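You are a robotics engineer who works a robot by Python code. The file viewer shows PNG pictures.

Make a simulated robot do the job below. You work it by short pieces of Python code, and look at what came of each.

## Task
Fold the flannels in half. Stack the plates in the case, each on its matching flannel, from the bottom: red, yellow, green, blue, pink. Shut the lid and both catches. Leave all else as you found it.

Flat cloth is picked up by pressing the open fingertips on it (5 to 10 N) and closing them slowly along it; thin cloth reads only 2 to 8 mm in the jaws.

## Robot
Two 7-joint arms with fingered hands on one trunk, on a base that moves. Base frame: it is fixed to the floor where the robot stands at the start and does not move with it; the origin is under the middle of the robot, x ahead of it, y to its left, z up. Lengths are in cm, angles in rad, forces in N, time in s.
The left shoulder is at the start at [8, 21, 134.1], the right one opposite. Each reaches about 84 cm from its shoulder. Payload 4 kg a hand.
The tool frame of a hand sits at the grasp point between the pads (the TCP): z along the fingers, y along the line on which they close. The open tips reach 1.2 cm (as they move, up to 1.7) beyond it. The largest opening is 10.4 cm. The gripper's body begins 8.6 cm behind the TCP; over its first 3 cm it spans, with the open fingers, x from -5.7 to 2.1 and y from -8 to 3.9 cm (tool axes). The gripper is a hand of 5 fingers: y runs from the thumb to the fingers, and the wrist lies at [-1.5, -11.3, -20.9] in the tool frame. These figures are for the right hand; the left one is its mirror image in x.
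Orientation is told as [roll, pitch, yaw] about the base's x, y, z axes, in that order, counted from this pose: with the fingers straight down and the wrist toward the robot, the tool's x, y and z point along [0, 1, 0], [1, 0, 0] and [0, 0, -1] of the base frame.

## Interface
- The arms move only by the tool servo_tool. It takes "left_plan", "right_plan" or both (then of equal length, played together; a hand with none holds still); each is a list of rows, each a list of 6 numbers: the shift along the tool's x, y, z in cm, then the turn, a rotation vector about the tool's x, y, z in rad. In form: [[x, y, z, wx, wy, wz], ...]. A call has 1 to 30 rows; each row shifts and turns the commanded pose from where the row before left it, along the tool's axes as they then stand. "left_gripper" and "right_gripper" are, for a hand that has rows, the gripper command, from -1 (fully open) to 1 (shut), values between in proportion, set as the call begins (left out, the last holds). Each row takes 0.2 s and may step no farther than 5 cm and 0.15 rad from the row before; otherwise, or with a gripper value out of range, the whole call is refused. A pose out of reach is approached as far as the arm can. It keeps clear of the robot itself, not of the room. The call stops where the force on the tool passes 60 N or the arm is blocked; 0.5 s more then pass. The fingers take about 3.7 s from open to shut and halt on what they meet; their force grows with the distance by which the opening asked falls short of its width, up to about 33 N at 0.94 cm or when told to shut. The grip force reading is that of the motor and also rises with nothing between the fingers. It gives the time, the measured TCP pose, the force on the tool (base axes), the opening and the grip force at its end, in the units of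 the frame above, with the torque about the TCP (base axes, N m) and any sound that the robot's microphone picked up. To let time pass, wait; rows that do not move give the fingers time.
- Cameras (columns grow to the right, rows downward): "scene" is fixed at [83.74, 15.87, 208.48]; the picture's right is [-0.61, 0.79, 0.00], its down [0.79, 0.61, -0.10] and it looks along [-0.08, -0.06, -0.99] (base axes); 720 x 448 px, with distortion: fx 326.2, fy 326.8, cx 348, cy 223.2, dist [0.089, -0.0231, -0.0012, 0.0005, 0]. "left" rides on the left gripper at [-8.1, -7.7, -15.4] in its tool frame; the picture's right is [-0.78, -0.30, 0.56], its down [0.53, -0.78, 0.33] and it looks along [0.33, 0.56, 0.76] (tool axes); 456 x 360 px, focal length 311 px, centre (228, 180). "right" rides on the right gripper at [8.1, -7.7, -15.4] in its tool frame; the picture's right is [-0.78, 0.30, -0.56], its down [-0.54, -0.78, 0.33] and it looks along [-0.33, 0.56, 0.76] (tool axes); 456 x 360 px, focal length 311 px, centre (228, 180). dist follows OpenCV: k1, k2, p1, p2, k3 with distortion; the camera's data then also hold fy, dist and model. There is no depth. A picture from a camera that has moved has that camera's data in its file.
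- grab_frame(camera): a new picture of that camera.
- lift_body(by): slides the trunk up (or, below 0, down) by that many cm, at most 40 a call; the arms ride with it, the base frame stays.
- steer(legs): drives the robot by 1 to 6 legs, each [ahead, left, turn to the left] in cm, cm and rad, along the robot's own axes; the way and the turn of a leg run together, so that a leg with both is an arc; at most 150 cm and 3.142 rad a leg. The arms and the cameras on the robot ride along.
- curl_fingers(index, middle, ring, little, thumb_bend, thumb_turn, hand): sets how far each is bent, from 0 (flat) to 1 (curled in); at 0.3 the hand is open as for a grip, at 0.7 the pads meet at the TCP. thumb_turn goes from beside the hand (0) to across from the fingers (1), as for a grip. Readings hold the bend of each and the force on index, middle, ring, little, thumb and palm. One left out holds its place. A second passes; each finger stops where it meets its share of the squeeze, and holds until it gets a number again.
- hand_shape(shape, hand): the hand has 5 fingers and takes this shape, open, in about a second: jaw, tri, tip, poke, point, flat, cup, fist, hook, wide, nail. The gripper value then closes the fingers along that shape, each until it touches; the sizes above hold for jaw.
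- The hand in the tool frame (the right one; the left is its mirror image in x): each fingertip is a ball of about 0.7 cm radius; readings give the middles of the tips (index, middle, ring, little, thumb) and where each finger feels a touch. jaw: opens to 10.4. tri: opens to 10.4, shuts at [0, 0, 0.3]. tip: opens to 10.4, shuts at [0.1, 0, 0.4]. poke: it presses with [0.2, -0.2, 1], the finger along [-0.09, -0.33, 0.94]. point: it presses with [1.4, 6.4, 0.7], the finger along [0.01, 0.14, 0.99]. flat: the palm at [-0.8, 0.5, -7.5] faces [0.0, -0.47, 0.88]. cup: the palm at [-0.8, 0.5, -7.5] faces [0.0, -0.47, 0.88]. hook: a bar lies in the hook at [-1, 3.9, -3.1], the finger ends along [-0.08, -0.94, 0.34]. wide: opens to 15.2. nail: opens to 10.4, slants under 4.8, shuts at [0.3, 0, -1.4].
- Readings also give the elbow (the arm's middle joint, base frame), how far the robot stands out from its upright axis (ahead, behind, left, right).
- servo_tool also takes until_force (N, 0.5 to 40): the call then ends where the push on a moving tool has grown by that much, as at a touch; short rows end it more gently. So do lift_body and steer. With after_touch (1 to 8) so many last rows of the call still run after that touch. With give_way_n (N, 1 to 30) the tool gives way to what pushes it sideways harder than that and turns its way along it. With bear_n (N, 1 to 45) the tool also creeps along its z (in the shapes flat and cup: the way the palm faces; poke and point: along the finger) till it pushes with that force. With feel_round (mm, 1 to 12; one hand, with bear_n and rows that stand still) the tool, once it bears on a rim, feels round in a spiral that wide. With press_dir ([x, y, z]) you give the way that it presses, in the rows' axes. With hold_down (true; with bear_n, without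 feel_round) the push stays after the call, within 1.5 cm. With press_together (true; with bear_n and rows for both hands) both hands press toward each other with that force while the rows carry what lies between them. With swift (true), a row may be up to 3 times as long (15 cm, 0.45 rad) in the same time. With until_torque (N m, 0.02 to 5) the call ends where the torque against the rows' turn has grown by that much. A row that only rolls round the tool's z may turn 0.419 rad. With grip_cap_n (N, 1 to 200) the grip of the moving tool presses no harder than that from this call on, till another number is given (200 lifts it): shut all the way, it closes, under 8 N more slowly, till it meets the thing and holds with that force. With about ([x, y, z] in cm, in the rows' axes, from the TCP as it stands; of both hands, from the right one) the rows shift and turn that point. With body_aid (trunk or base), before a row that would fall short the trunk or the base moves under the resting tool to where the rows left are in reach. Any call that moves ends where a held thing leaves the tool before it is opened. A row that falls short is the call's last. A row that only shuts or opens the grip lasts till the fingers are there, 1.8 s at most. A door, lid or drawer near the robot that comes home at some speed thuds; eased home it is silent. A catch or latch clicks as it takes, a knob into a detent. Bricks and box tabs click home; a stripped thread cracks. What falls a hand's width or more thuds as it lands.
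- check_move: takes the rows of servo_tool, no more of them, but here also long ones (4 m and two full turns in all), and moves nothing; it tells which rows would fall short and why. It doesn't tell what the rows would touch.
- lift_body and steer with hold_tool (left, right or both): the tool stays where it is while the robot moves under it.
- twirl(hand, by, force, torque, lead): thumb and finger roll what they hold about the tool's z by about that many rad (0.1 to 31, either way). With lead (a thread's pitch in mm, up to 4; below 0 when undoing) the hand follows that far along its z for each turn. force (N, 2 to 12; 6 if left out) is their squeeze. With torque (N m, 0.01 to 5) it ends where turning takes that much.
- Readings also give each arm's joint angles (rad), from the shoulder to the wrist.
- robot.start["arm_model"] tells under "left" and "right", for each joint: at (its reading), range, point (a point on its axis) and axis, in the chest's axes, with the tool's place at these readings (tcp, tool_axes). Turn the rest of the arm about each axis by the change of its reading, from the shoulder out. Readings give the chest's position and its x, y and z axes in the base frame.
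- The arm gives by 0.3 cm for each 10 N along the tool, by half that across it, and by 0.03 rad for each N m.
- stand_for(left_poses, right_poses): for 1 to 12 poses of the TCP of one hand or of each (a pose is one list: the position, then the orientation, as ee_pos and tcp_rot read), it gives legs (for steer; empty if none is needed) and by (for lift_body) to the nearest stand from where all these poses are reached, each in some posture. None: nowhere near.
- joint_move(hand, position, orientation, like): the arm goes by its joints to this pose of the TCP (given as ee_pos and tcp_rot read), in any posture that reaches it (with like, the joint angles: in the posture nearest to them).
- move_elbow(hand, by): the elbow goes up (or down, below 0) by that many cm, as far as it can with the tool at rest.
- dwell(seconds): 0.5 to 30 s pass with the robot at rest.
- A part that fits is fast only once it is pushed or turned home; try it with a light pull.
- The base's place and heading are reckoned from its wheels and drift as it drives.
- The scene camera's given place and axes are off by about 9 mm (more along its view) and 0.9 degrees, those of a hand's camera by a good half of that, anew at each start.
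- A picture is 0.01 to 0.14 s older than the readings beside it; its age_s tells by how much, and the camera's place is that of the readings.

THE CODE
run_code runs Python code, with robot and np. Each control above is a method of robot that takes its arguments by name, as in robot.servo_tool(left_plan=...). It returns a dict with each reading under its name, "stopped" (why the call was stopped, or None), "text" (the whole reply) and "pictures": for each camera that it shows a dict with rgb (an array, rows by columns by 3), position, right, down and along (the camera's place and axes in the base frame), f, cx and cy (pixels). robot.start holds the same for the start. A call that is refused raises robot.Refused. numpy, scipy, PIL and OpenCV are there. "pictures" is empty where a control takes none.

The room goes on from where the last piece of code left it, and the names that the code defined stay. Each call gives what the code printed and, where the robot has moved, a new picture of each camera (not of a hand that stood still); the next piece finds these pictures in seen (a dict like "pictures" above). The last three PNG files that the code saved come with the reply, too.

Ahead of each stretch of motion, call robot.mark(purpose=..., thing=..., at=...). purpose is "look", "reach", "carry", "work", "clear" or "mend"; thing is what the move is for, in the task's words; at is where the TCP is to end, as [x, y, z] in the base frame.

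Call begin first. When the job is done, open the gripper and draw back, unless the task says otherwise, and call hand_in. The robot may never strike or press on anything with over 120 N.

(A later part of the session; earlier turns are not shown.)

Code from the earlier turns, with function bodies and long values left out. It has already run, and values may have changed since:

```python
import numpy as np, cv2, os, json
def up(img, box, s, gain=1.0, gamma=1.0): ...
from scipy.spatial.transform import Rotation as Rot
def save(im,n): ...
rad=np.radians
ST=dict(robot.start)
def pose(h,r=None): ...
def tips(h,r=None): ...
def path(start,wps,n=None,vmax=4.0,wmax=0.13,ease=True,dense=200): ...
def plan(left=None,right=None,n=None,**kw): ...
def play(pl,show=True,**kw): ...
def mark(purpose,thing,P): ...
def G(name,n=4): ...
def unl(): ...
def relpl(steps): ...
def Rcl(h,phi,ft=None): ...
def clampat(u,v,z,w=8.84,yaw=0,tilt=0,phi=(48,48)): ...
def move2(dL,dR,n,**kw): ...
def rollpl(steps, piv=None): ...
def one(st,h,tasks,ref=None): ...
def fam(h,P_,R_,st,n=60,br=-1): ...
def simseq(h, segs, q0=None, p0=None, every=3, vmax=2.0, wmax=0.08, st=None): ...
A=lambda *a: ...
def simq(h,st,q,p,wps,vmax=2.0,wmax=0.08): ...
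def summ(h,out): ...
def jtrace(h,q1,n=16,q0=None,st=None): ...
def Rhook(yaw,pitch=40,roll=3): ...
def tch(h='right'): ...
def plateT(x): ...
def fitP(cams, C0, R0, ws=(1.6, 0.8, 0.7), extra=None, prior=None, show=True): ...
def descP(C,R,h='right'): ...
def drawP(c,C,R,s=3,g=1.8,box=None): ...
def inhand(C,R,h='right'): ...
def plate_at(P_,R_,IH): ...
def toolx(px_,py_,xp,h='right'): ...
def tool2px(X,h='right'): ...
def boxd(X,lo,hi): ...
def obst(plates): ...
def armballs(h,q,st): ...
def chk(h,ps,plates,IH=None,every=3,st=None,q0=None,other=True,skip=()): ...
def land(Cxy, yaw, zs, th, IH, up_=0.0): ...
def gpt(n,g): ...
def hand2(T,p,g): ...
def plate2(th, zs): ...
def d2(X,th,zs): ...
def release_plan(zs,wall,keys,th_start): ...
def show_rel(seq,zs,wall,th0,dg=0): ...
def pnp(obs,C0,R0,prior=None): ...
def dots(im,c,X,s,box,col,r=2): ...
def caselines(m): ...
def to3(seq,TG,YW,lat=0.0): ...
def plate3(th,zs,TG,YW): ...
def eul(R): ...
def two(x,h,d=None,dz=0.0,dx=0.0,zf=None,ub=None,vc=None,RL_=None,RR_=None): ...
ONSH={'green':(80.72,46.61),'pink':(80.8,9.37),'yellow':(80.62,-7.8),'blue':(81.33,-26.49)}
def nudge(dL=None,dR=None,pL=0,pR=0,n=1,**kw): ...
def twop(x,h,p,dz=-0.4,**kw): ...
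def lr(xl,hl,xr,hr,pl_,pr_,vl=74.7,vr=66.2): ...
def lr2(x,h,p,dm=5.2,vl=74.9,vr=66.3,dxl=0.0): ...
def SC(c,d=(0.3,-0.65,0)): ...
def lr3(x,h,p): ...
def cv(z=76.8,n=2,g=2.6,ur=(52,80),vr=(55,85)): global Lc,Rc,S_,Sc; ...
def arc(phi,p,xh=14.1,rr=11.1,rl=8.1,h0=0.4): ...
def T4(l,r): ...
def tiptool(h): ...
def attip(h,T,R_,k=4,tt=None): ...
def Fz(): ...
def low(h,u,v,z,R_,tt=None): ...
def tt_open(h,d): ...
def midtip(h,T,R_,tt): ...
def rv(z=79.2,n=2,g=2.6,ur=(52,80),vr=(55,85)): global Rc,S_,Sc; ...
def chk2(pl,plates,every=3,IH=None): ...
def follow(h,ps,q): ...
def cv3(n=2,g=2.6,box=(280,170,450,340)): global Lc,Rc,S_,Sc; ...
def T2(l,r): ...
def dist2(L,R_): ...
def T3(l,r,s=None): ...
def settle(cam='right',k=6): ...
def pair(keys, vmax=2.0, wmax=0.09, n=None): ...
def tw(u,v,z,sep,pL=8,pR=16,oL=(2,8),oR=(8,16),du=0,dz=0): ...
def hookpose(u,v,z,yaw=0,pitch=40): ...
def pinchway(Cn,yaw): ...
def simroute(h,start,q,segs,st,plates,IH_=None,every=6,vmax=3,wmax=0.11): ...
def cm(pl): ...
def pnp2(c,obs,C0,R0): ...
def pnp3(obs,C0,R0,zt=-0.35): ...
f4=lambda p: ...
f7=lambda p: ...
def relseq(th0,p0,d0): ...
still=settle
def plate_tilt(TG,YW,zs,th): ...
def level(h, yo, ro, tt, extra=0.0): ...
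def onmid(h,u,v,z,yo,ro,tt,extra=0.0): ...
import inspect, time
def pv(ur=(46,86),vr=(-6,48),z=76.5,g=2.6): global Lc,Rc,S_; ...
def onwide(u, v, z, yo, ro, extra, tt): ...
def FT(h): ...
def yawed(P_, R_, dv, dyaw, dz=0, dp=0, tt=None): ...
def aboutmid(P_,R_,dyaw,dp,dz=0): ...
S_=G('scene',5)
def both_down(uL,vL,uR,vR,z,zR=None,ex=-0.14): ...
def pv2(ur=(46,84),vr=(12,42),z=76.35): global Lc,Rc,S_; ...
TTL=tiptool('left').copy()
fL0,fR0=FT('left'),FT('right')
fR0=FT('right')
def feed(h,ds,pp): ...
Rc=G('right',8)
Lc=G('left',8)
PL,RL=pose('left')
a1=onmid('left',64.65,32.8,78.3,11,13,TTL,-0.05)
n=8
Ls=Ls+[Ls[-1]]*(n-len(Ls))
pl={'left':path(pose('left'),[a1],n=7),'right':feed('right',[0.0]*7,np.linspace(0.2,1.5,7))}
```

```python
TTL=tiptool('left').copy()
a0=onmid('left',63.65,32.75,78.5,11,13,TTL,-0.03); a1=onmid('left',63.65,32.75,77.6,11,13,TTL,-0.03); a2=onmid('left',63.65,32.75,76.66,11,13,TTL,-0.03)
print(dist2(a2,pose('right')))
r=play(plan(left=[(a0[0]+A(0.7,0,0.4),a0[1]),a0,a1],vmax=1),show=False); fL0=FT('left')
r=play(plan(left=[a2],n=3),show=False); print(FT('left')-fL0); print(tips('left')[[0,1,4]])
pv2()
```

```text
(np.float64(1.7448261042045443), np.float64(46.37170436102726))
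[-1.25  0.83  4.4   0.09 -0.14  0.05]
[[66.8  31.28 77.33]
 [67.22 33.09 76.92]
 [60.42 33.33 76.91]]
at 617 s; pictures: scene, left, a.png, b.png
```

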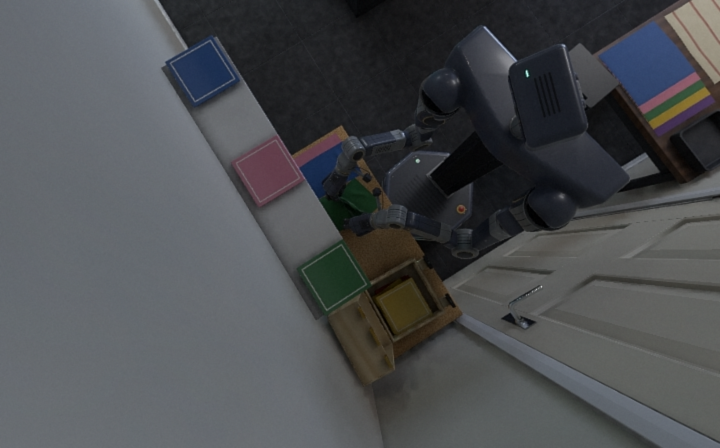

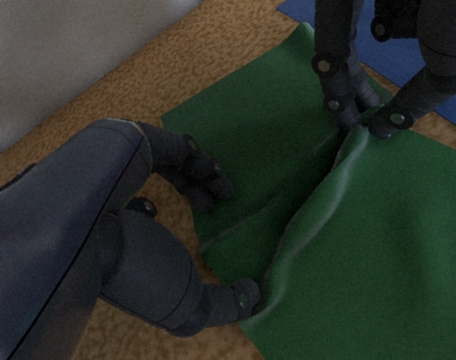

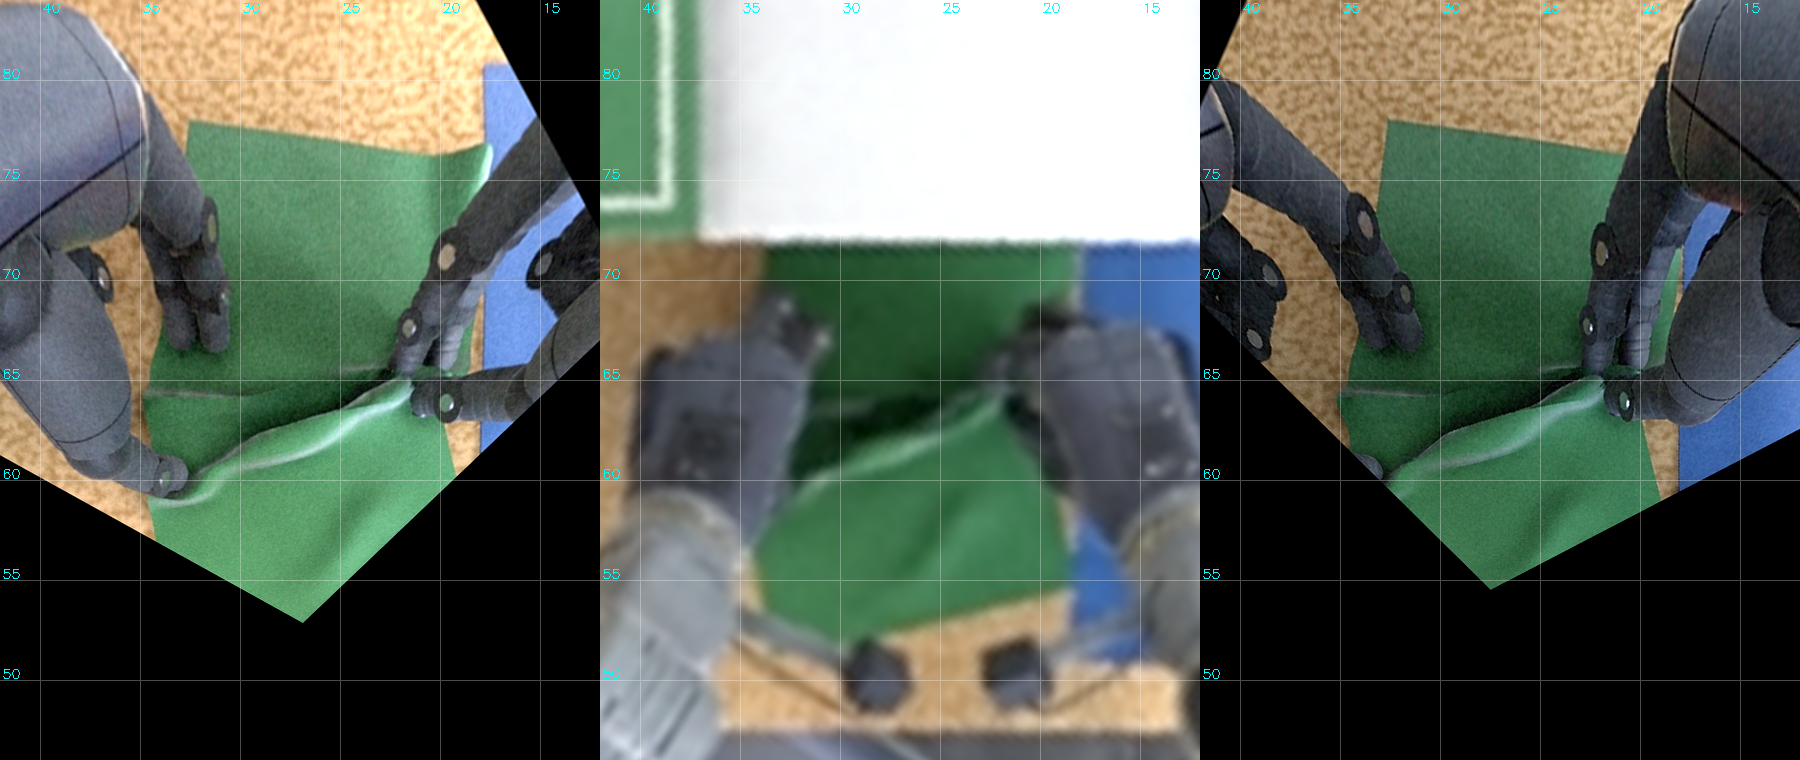

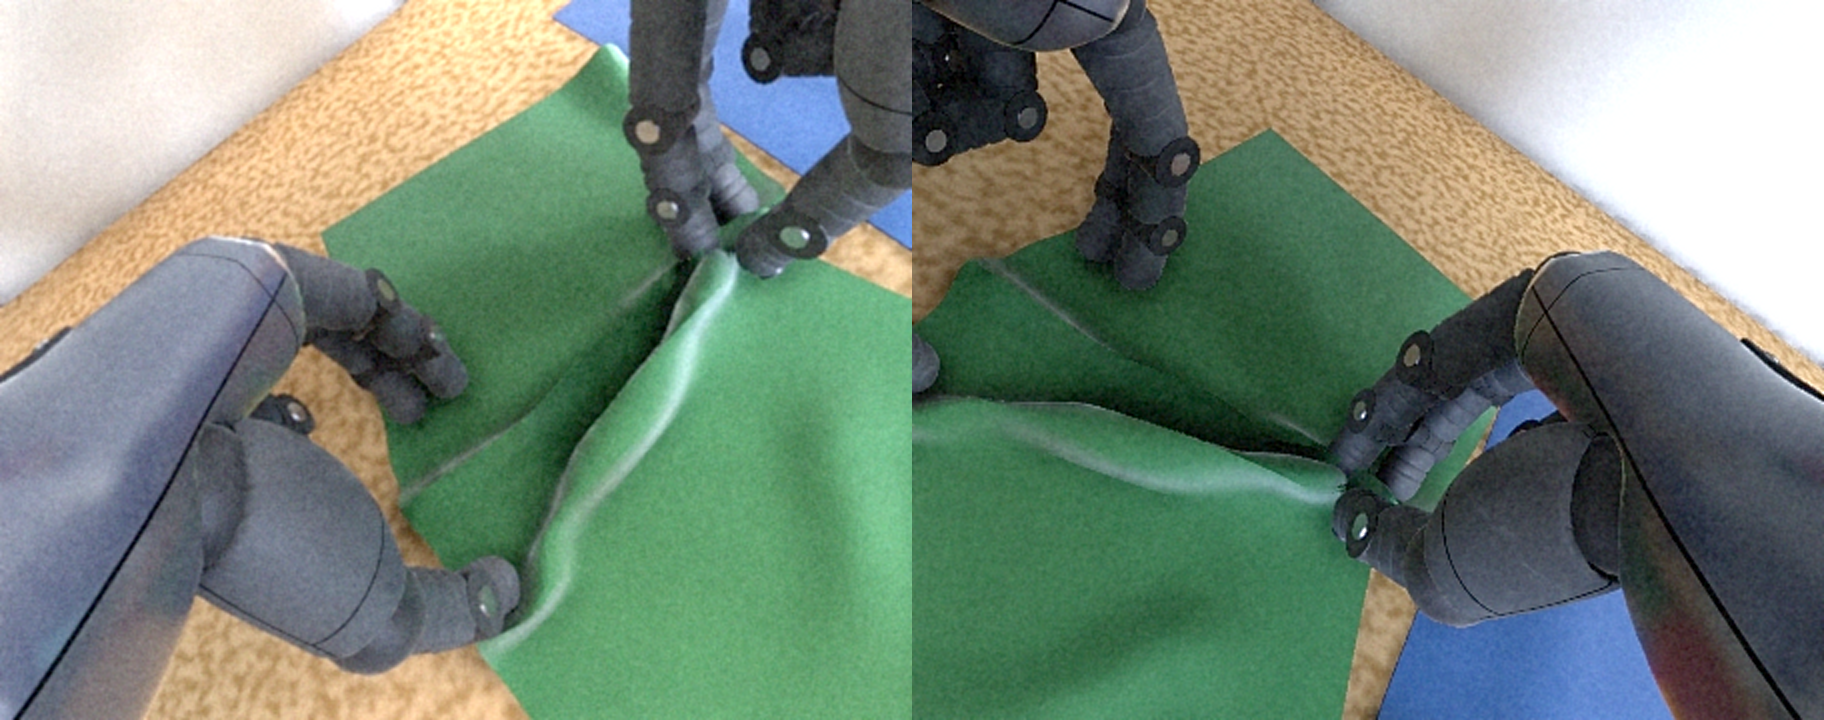

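```python
mark('work','green flannel',A(63.65,32.8,77.2))
r=play({'left':feed('left',[.06,.09,.12,.15,.17,.18],[.3,.6,.9,1.2,1.5,1.8])},left_gripper=0.6,grip_cap_n=14)
print(FT('left')-fL0); print(tips('left')[[0,1,4]]); pv2()
def zoom():
    Rc=G('right',8);Lc=G('left',8)
    save(np.vstack([np.hstack([up(Lc['rgb'],(170,180,300,310),6,3.2,0.75),up(Lc['rgb'],(326,60,456,190),6,3.2,0.75)]),np.hstack([up(Rc['rgb'],(0,75,130,205),6,3.6,0.75),up(Rc['rgb'],(165,175,295,305),6,3.6,0.75)])]),'c.png')
zoom()
```

```text
t 618.7 stopped None stand [ 16.81  39.08   8.35 112.92]
  | left joints allow a turn about the tool's z of: [2.793, -2.618]
  | stops so far: 2, the hardest at 64 N
  left tcp [63.83 32.83 77.16] F [ 0.61 -2.01  5.8 ] gap 1.46 ff [0.1, 0.5, 0.1, 0.1, 0.0, 0.0] el [34.64 62.84 85.8 ] q [-0.11  0.49 -0.84  1.55  0.09 -1.19  0.75]
[-0.23  1.83  4.   -0.03 -0.45 -0.12]
[[64.64 31.88 77.11]
 [65.4  33.4  76.82]
 [63.03 32.85 77.05]]
at 619 s; pictures: scene, left, a.png, b.png, c.png
```

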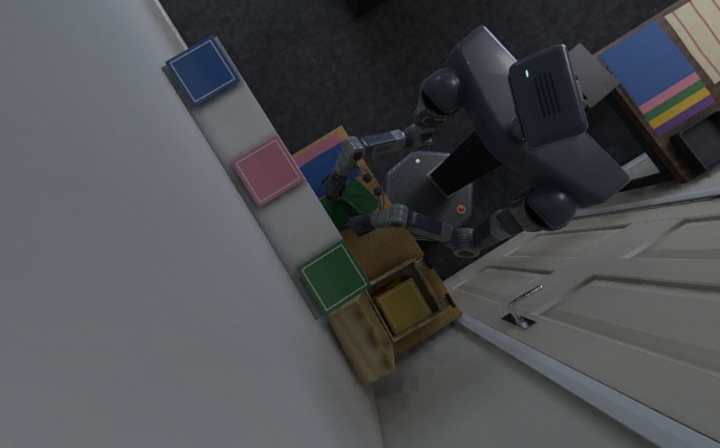

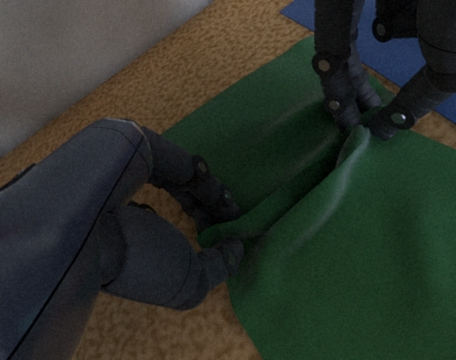

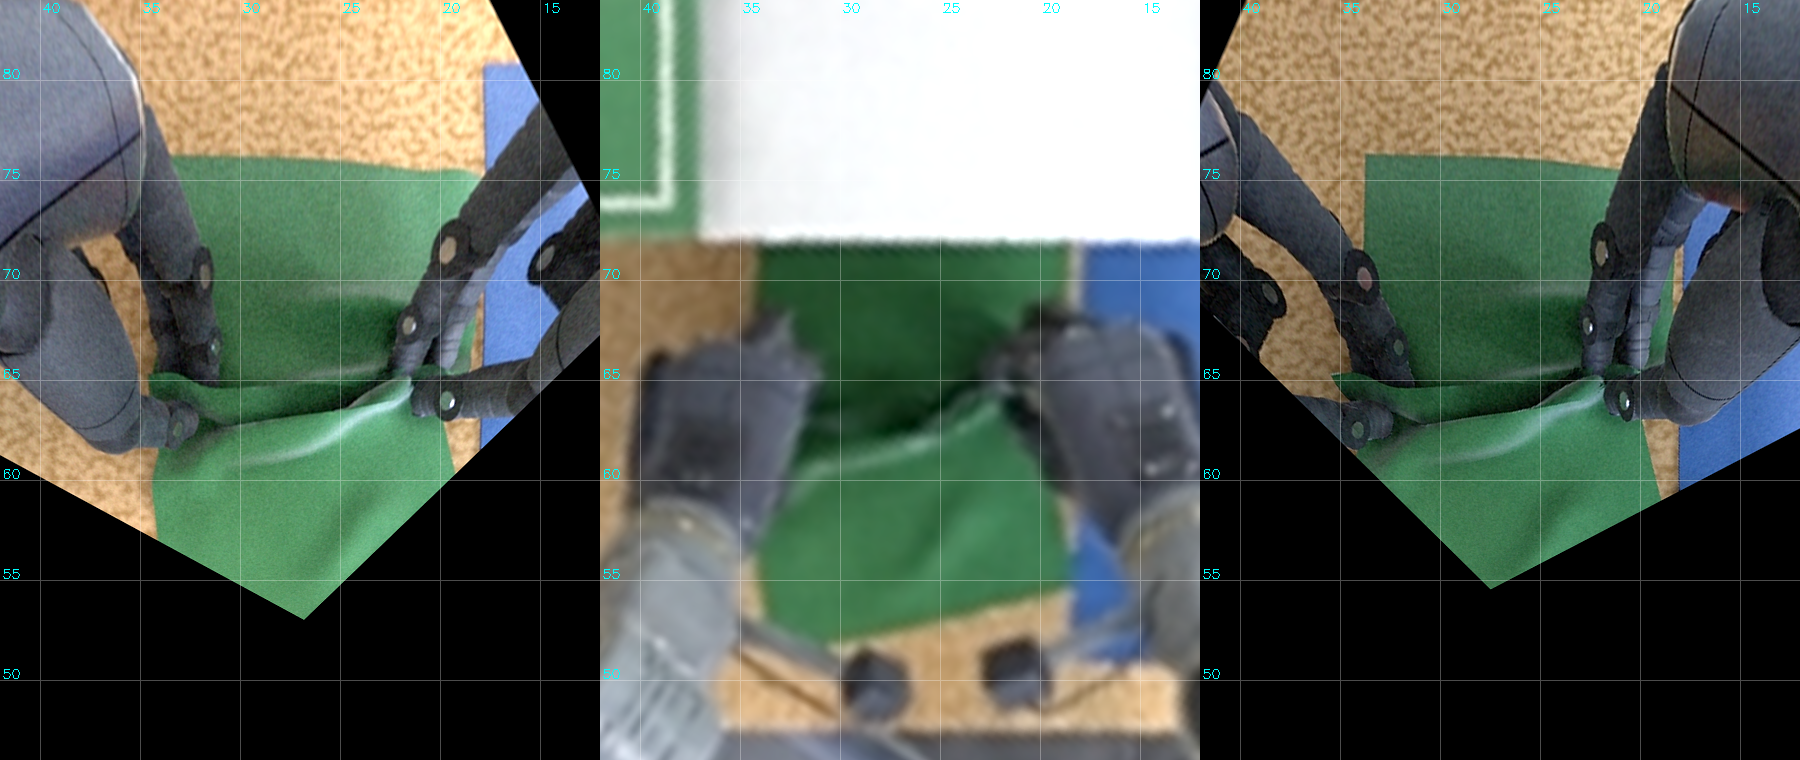

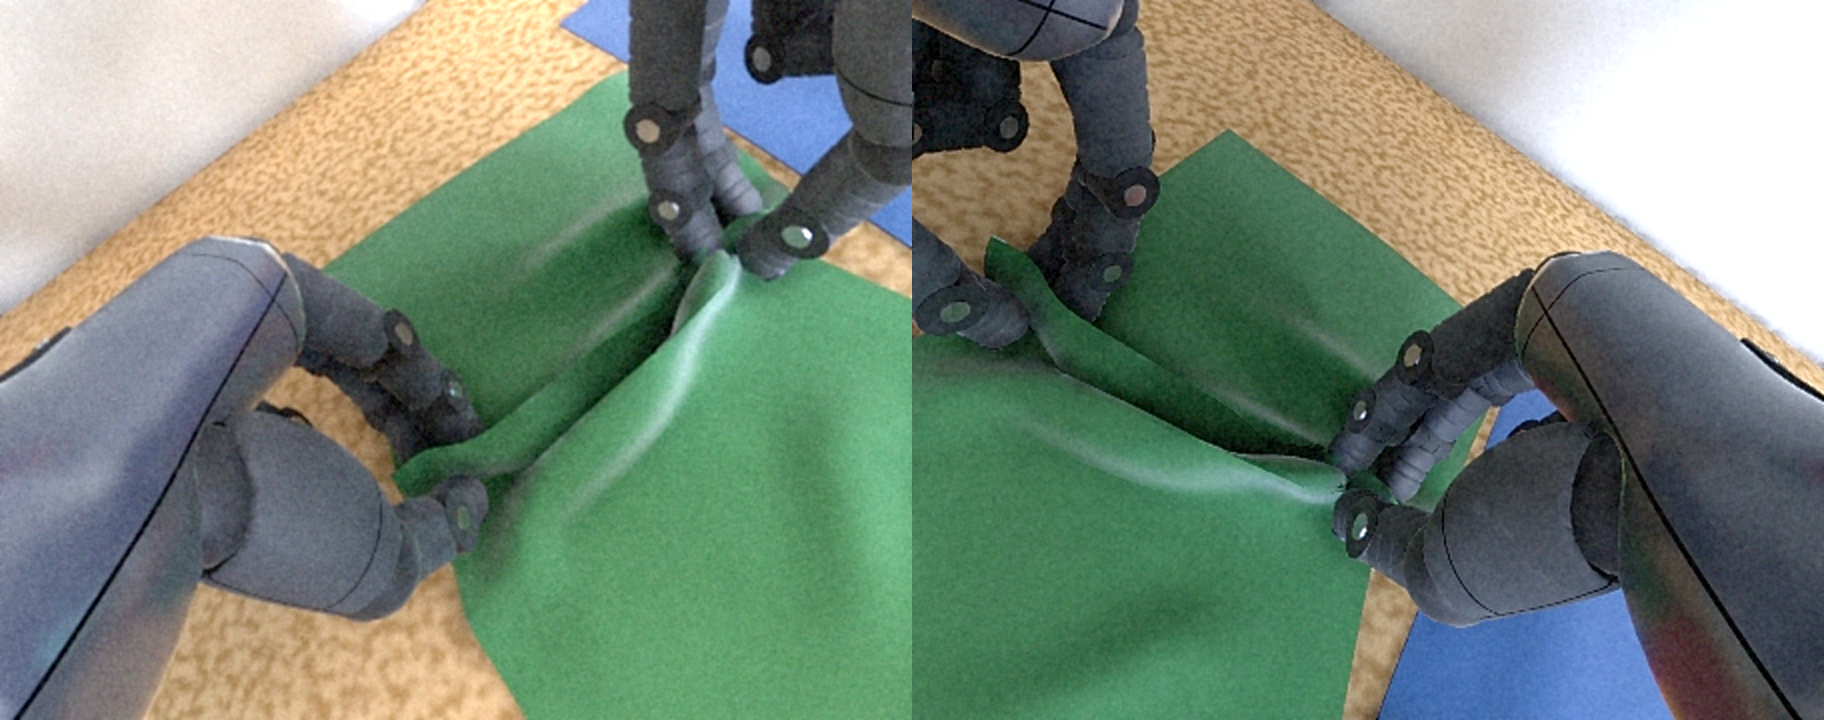

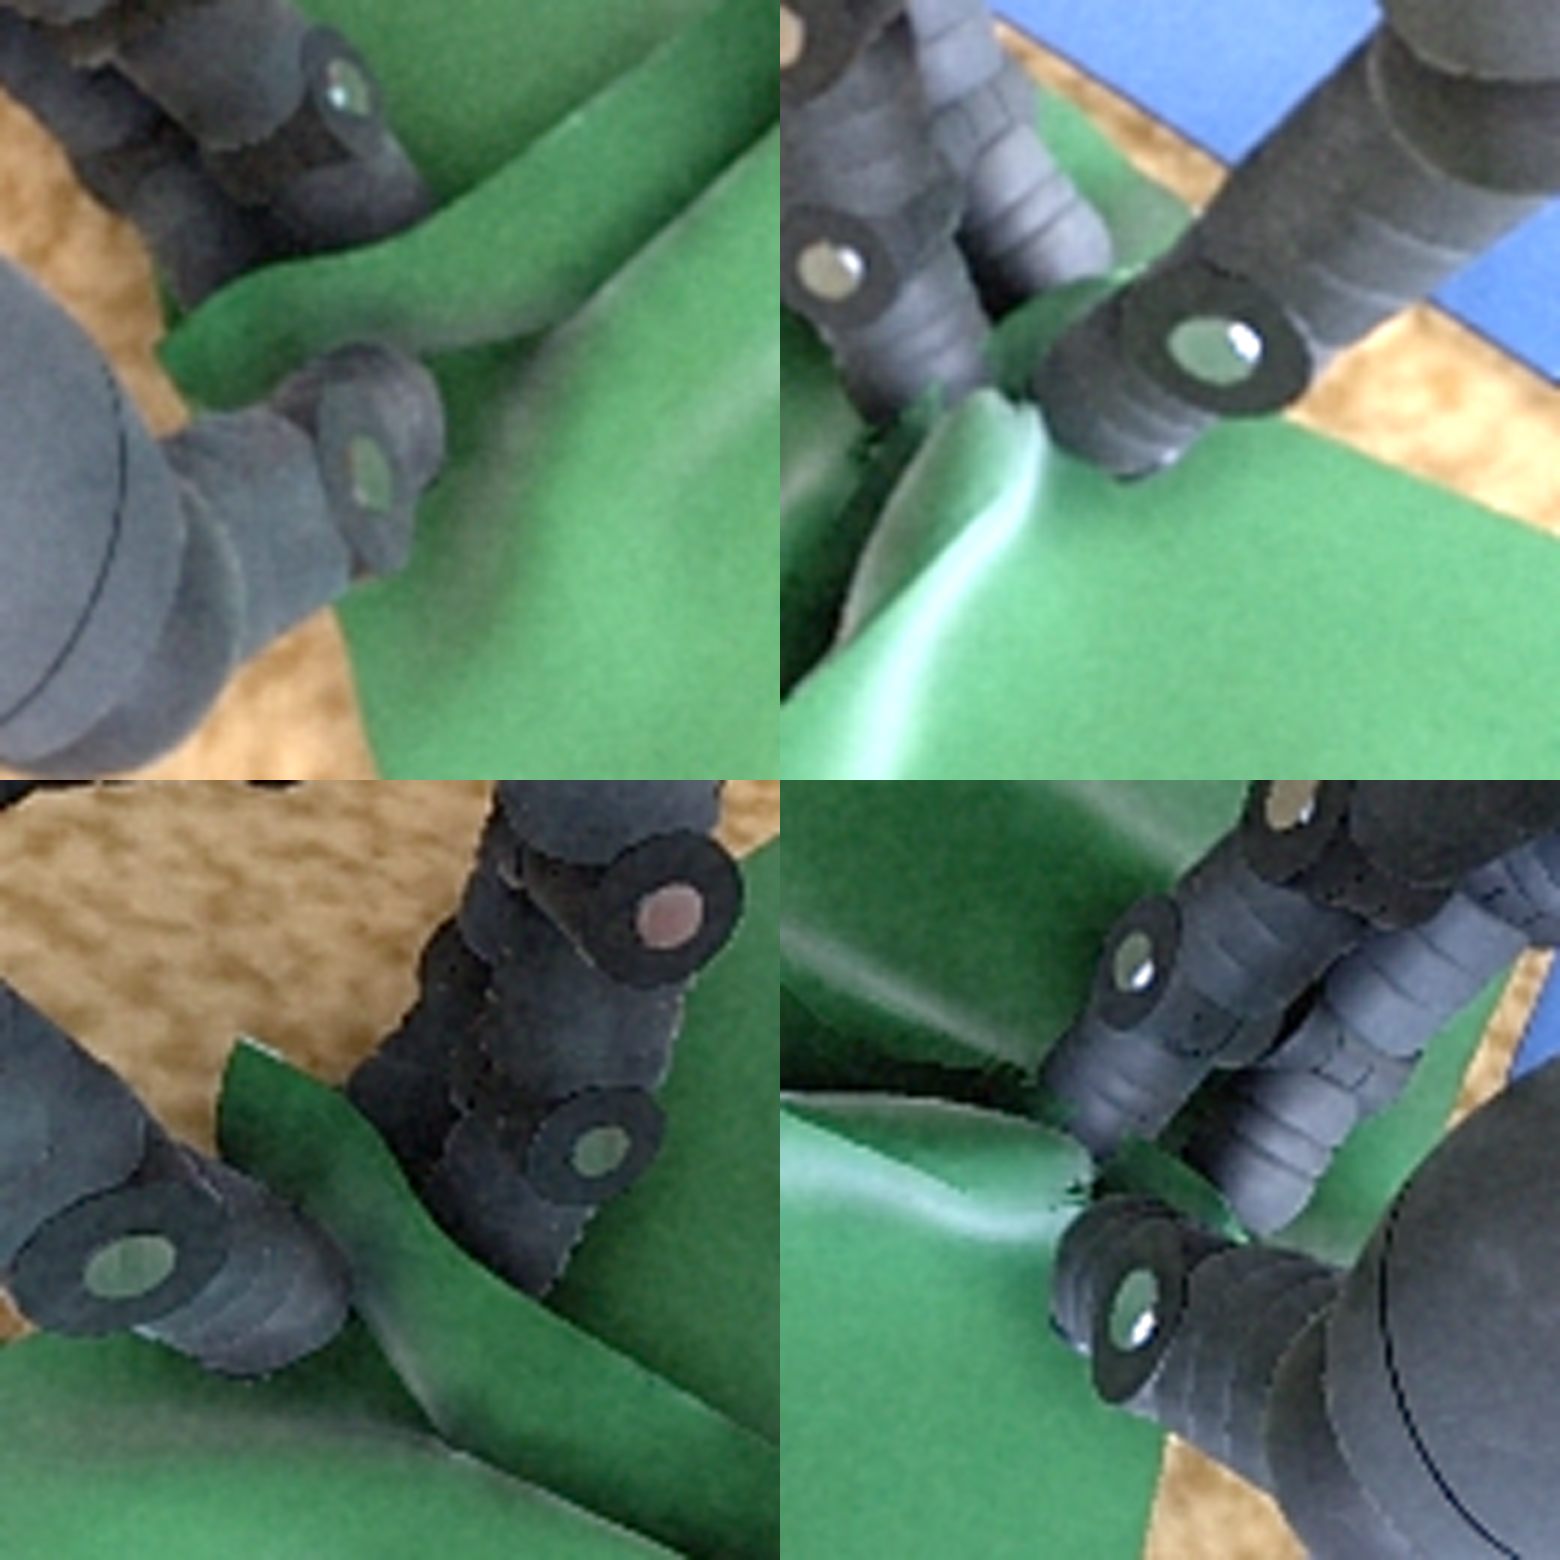

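```python
r=play({'left':feed('left',[0,0,0,0,0,0],[.2,.4,.6,.8,1.0,1.1])},left_gripper=1.0,grip_cap_n=14); print(ST['left_finger_force'],tips('left')[[0,1,4]])
mark('carry','green flannel',A(62,27,93))
PL,RL=pose('left'); PR,RR=pose('right')
k=((PL+A(0,0,4),RL),(PR+A(-1.0,0,3.7),RR))
pl=pair([k],vmax=1.0); r=play(pl); print(ST['left_finger_gap'],ST['right_finger_gap']); pv2(); zoom()
```

```text
t 620.3 stopped None stand [ 16.81  39.08   8.35 112.92]
  | left joints allow a turn about the tool's z of: [2.967, -2.618]
  | stops so far: 2, the hardest at 64 N
  left tcp [63.82 32.84 77.18] F [ 1.41 -2.15  4.9 ] gap 0.7 ff [0.0, 0.1, 0.1, 0.0, 0.0, 0.0] el [34.19 62.89 85.6 ] q [-0.1   0.47 -0.84  1.56  0.07 -1.18  0.76]
14.2 [[64.36 31.8  77.15]
 [64.79 33.45 76.85]
 [63.33 32.95 77.08]]
t 622.0 stopped None stand [ 16.81  39.08   8.35 112.92]
  | left joints allow a turn about the tool's z of: [3.316, -1.396]
  | right joints allow a turn about the tool's z of: [1.222, -3.491]
  | stops so far: 2, the hardest at 64 N
  left tcp [63.75 32.8  80.95] F [ 0.43 -2.08  0.3 ] gap 0.32 ff [0.1, 0.0, 0.0, 0.0, 0.1, 0.1] el [36.04 62.5  86.5 ] q [-0.13  0.54 -0.81  1.63  0.11 -1.3   0.76]
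  right tcp [63.95 21.2  80.94] F [ 0.15  0.16 -0.8 ] gap 0.3 ff [0.1, 0.1, 0.0, 0.1, 0.0, 0.0] el [27.4  18.46 82.9 ] q [ 0.82  0.07 -0.45  2.05  0.46 -1.45 -0.23]
0.32 0.3
at 622 s; pictures: scene, right, left, a.png, b.png, c.png
```

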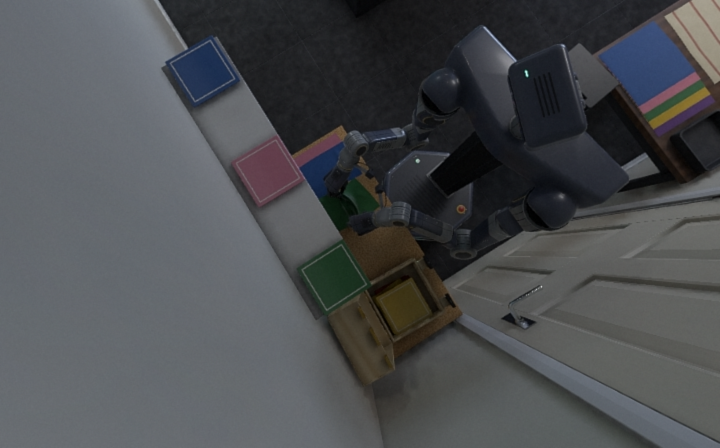

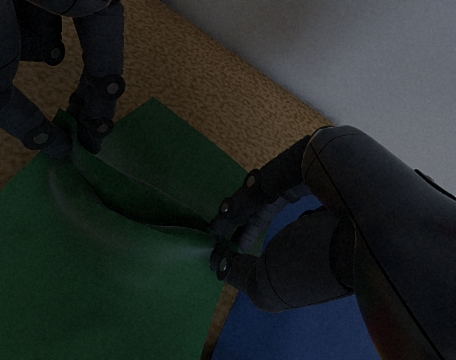

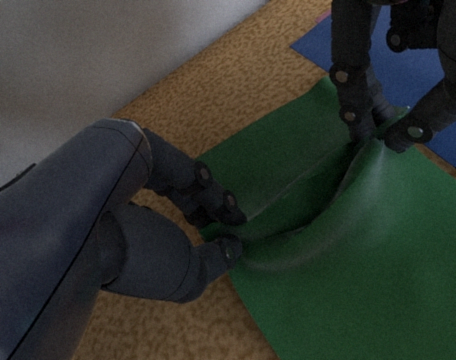

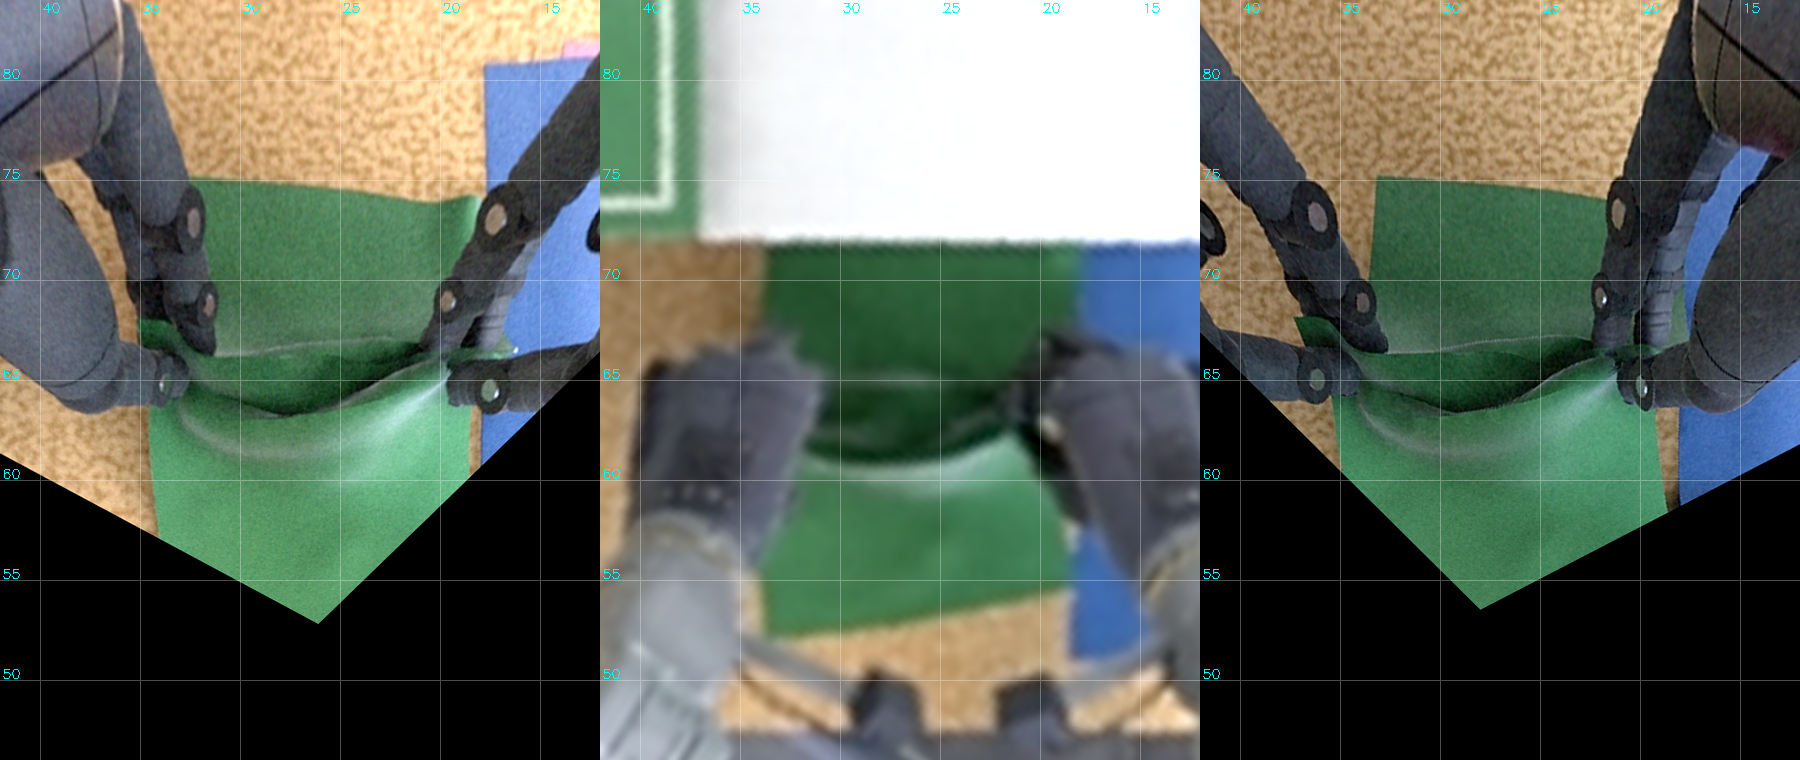

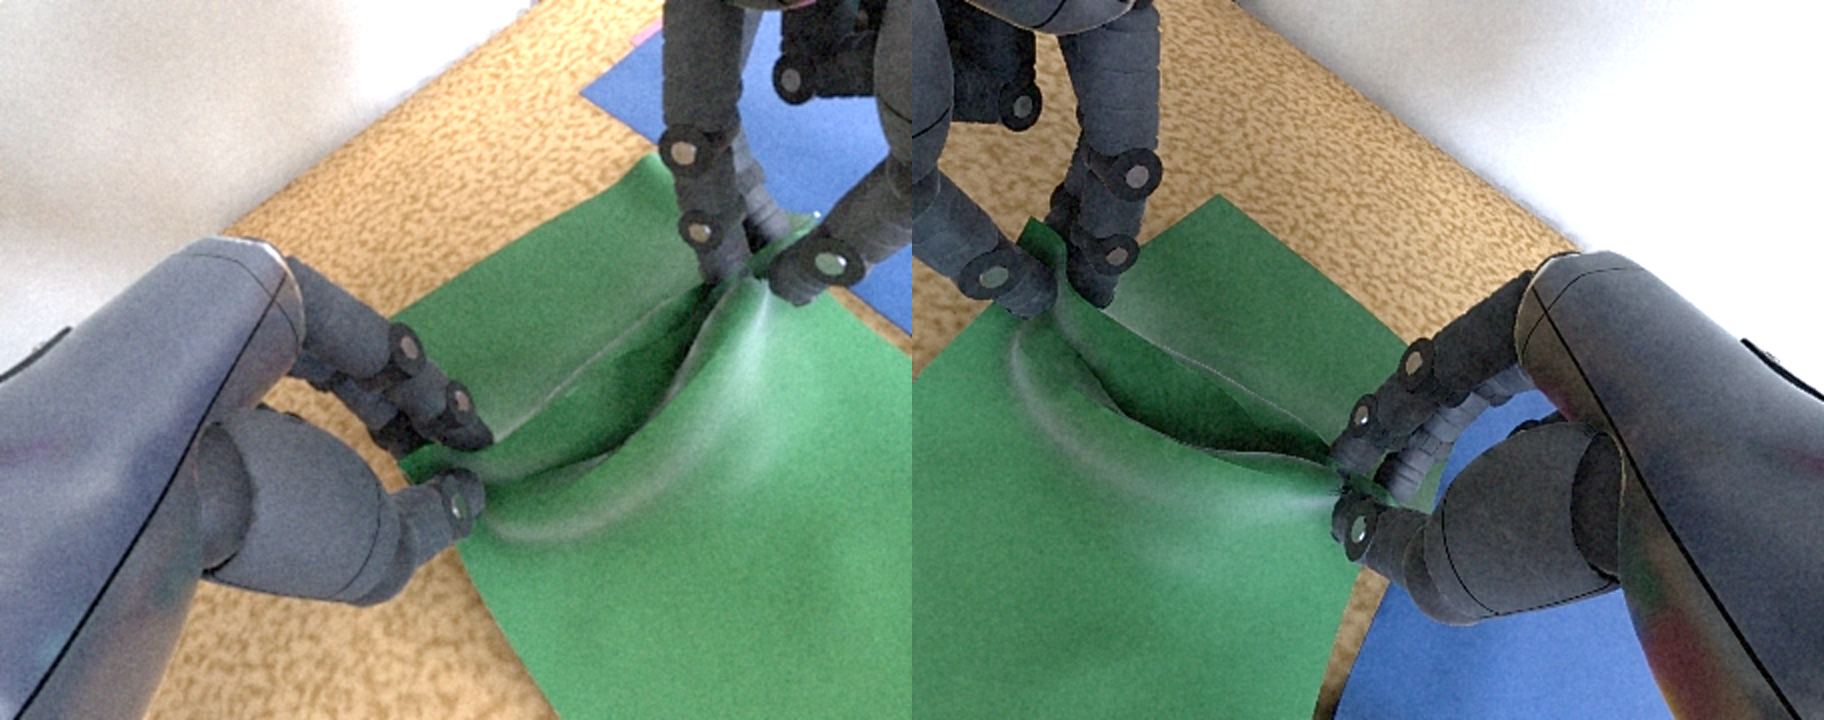

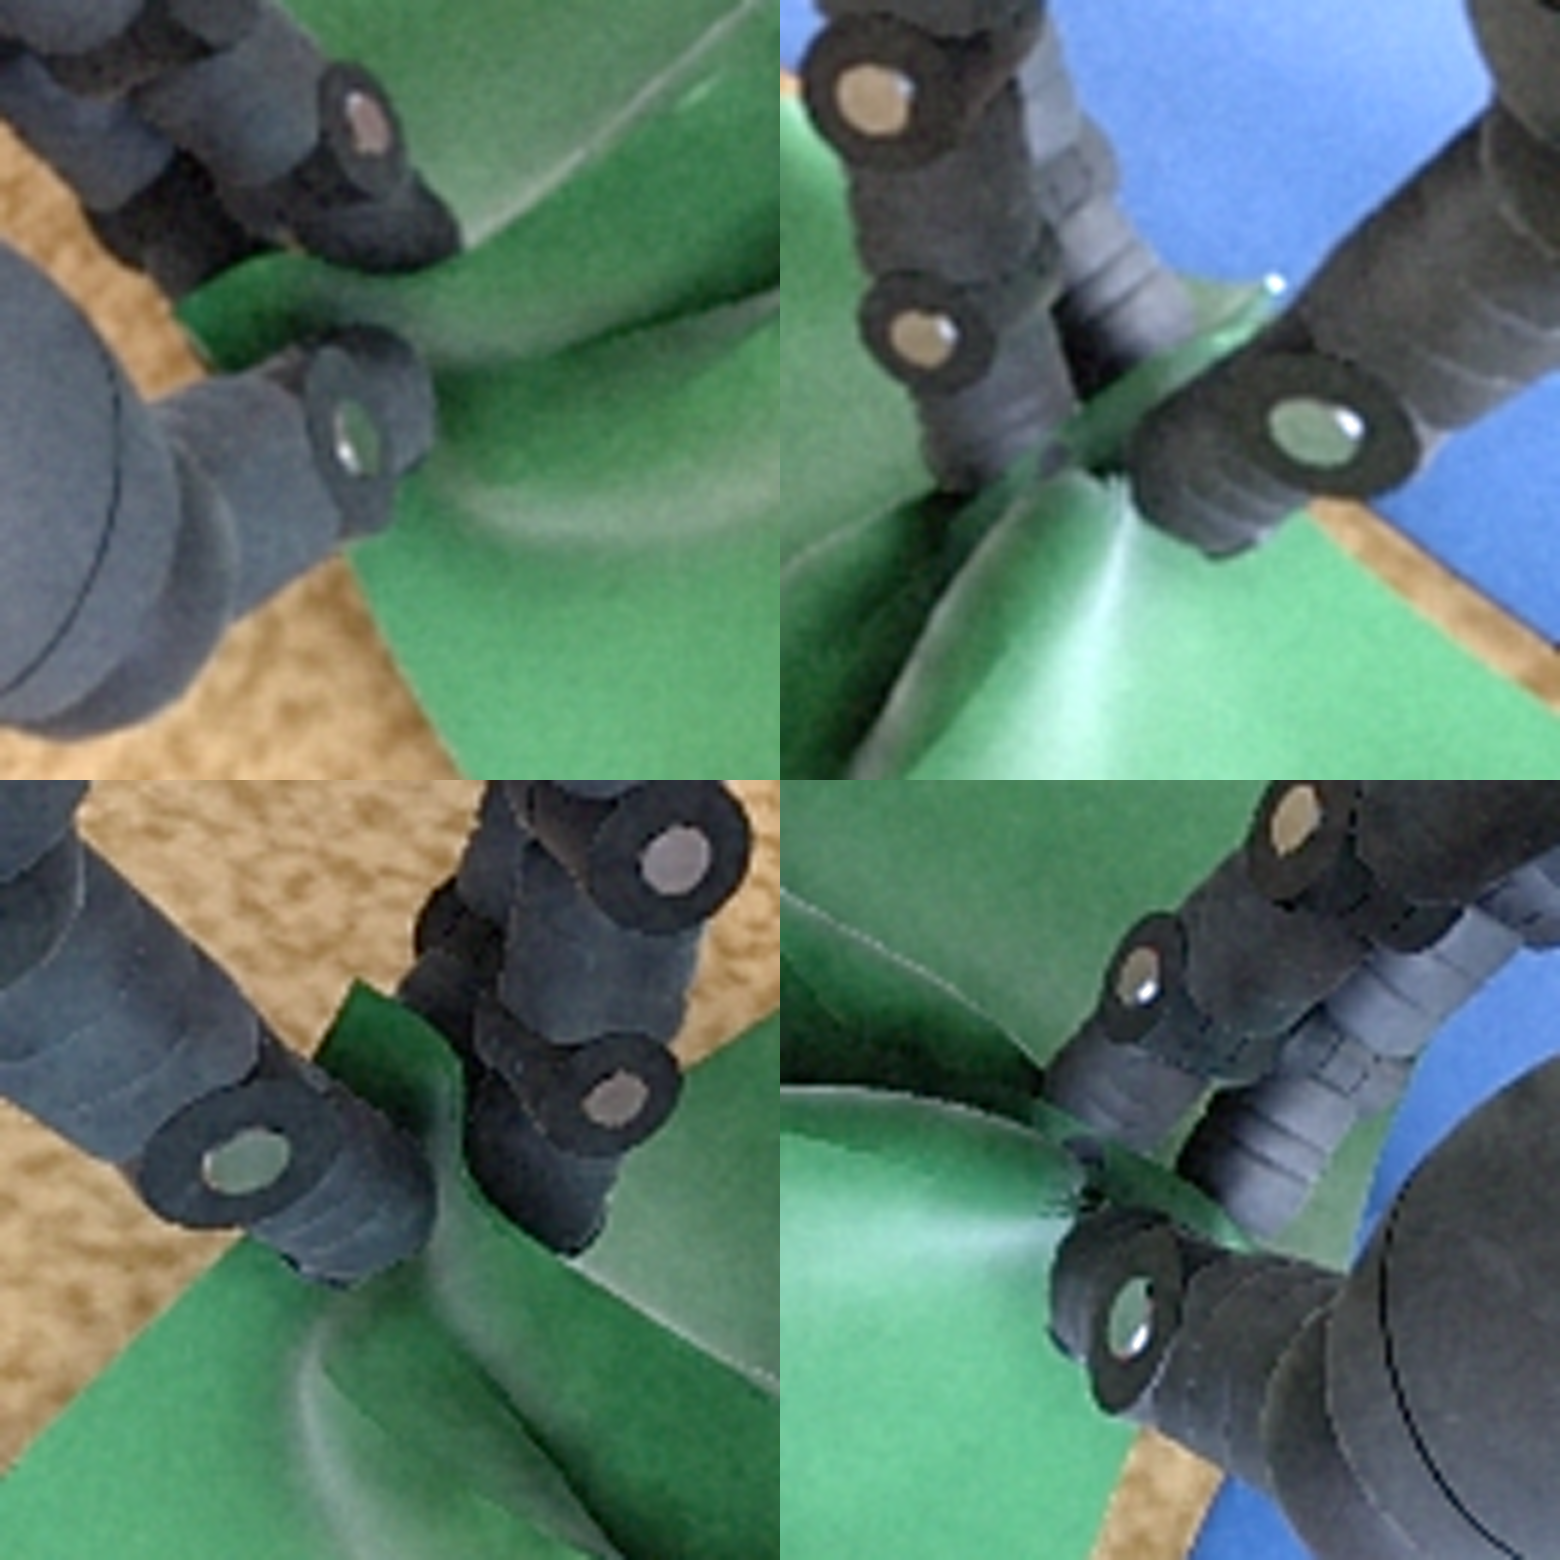

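```python
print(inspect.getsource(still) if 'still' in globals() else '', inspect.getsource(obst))
PL,RL=pose('left'); PR,RR=pose('right'); print(eul(RL),eul(RR),np.linalg.norm(PL-PR))
ks=[tw(63.6,27.3,85,11.7,6,8,(10,12),(10,12),0,0.3),tw(62.5,28.2,92.5,11.8,6,12,(8,12),(10,12),0,0.8)]
pl=pair(ks,vmax=1.5); print(cm(pl)[0]); w=chk2(pl,ONSH,4)
```

```text
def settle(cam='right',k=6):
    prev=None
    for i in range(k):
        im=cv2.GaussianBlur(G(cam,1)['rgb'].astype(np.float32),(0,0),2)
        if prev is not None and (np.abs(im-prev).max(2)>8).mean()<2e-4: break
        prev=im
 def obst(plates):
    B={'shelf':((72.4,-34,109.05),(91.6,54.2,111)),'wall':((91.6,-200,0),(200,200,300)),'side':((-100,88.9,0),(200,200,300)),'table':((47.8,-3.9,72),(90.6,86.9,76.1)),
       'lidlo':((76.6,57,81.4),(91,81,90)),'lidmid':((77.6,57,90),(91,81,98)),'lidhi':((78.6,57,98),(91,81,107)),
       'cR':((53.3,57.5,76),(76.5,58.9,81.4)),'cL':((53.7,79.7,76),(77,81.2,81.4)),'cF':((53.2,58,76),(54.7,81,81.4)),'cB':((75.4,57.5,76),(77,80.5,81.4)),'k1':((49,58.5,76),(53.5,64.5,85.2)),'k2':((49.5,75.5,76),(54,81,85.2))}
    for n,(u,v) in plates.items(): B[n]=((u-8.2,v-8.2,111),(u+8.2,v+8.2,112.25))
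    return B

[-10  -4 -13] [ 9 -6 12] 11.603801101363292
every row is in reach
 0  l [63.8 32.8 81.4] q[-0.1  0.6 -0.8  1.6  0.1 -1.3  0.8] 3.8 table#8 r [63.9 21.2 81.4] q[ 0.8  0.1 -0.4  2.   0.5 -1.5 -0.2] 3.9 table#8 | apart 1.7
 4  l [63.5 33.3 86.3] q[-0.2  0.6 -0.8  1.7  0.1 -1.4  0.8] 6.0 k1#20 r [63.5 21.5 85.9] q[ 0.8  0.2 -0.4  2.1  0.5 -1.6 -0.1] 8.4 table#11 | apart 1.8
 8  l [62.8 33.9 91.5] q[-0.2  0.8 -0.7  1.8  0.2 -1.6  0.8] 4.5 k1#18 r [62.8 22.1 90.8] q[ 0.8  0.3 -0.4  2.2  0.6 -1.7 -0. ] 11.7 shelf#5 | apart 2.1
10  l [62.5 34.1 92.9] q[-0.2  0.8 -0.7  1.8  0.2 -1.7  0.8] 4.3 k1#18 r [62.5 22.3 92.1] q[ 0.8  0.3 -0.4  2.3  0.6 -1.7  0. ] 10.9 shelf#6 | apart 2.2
at 622 s; pictures: scene
```

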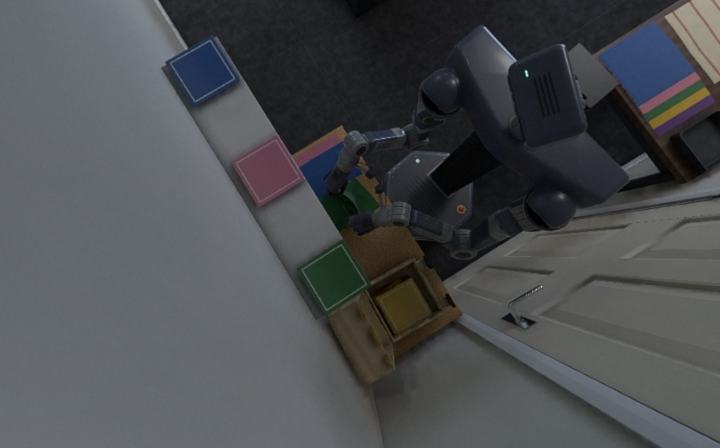

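```python
r=play(pl); print(ST['left_finger_gap'],ST['right_finger_gap']); still()
def hv(g=2.8):
    global Rc,Lc,S_
    Rc=G('right',2);Lc=G('left',2);S_=G('scene',3)
    save(np.hstack([up(Lc['rgb'],(0,0,456,360),2,g,0.75),up(Rc['rgb'],(0,0,456,360),2,g,0.75)]),'b.png')
    save(up(S_['rgb'],(280,130,480,340),5,2.6,0.75),'c.png')
hv()
```

```text
t 624.6 stopped None stand [ 16.81  39.08   8.35 112.94]
  | left joints allow a turn about the tool's z of: [3.665, -0.524]
  | right joints allow a turn about the tool's z of: [0.698, -3.84]
  | stops so far: 2, the hardest at 64 N
  left tcp [62.5  34.07 92.88] F [ 1.67 -4.08  1.  ] gap 0.32 ff [0.0, 0.1, 0.0, 0.0, 0.0, 0.1] el [41.65 61.17 90.4 ] q [-0.19  0.77 -0.73  1.81  0.19 -1.67  0.81]
  right tcp [62.43 22.27 92.15] F [ 1.25  0.66 -0.6 ] gap 0.3 ff [0.0, 0.0, 0.1, 0.0, 0.0, 0.0] el [32.91 14.53 83.7 ] q [ 0.78  0.29 -0.41  2.29  0.56 -1.71  0.01]
0.32 0.3
at 625 s; pictures: scene, right, left, b.png, c.png
```

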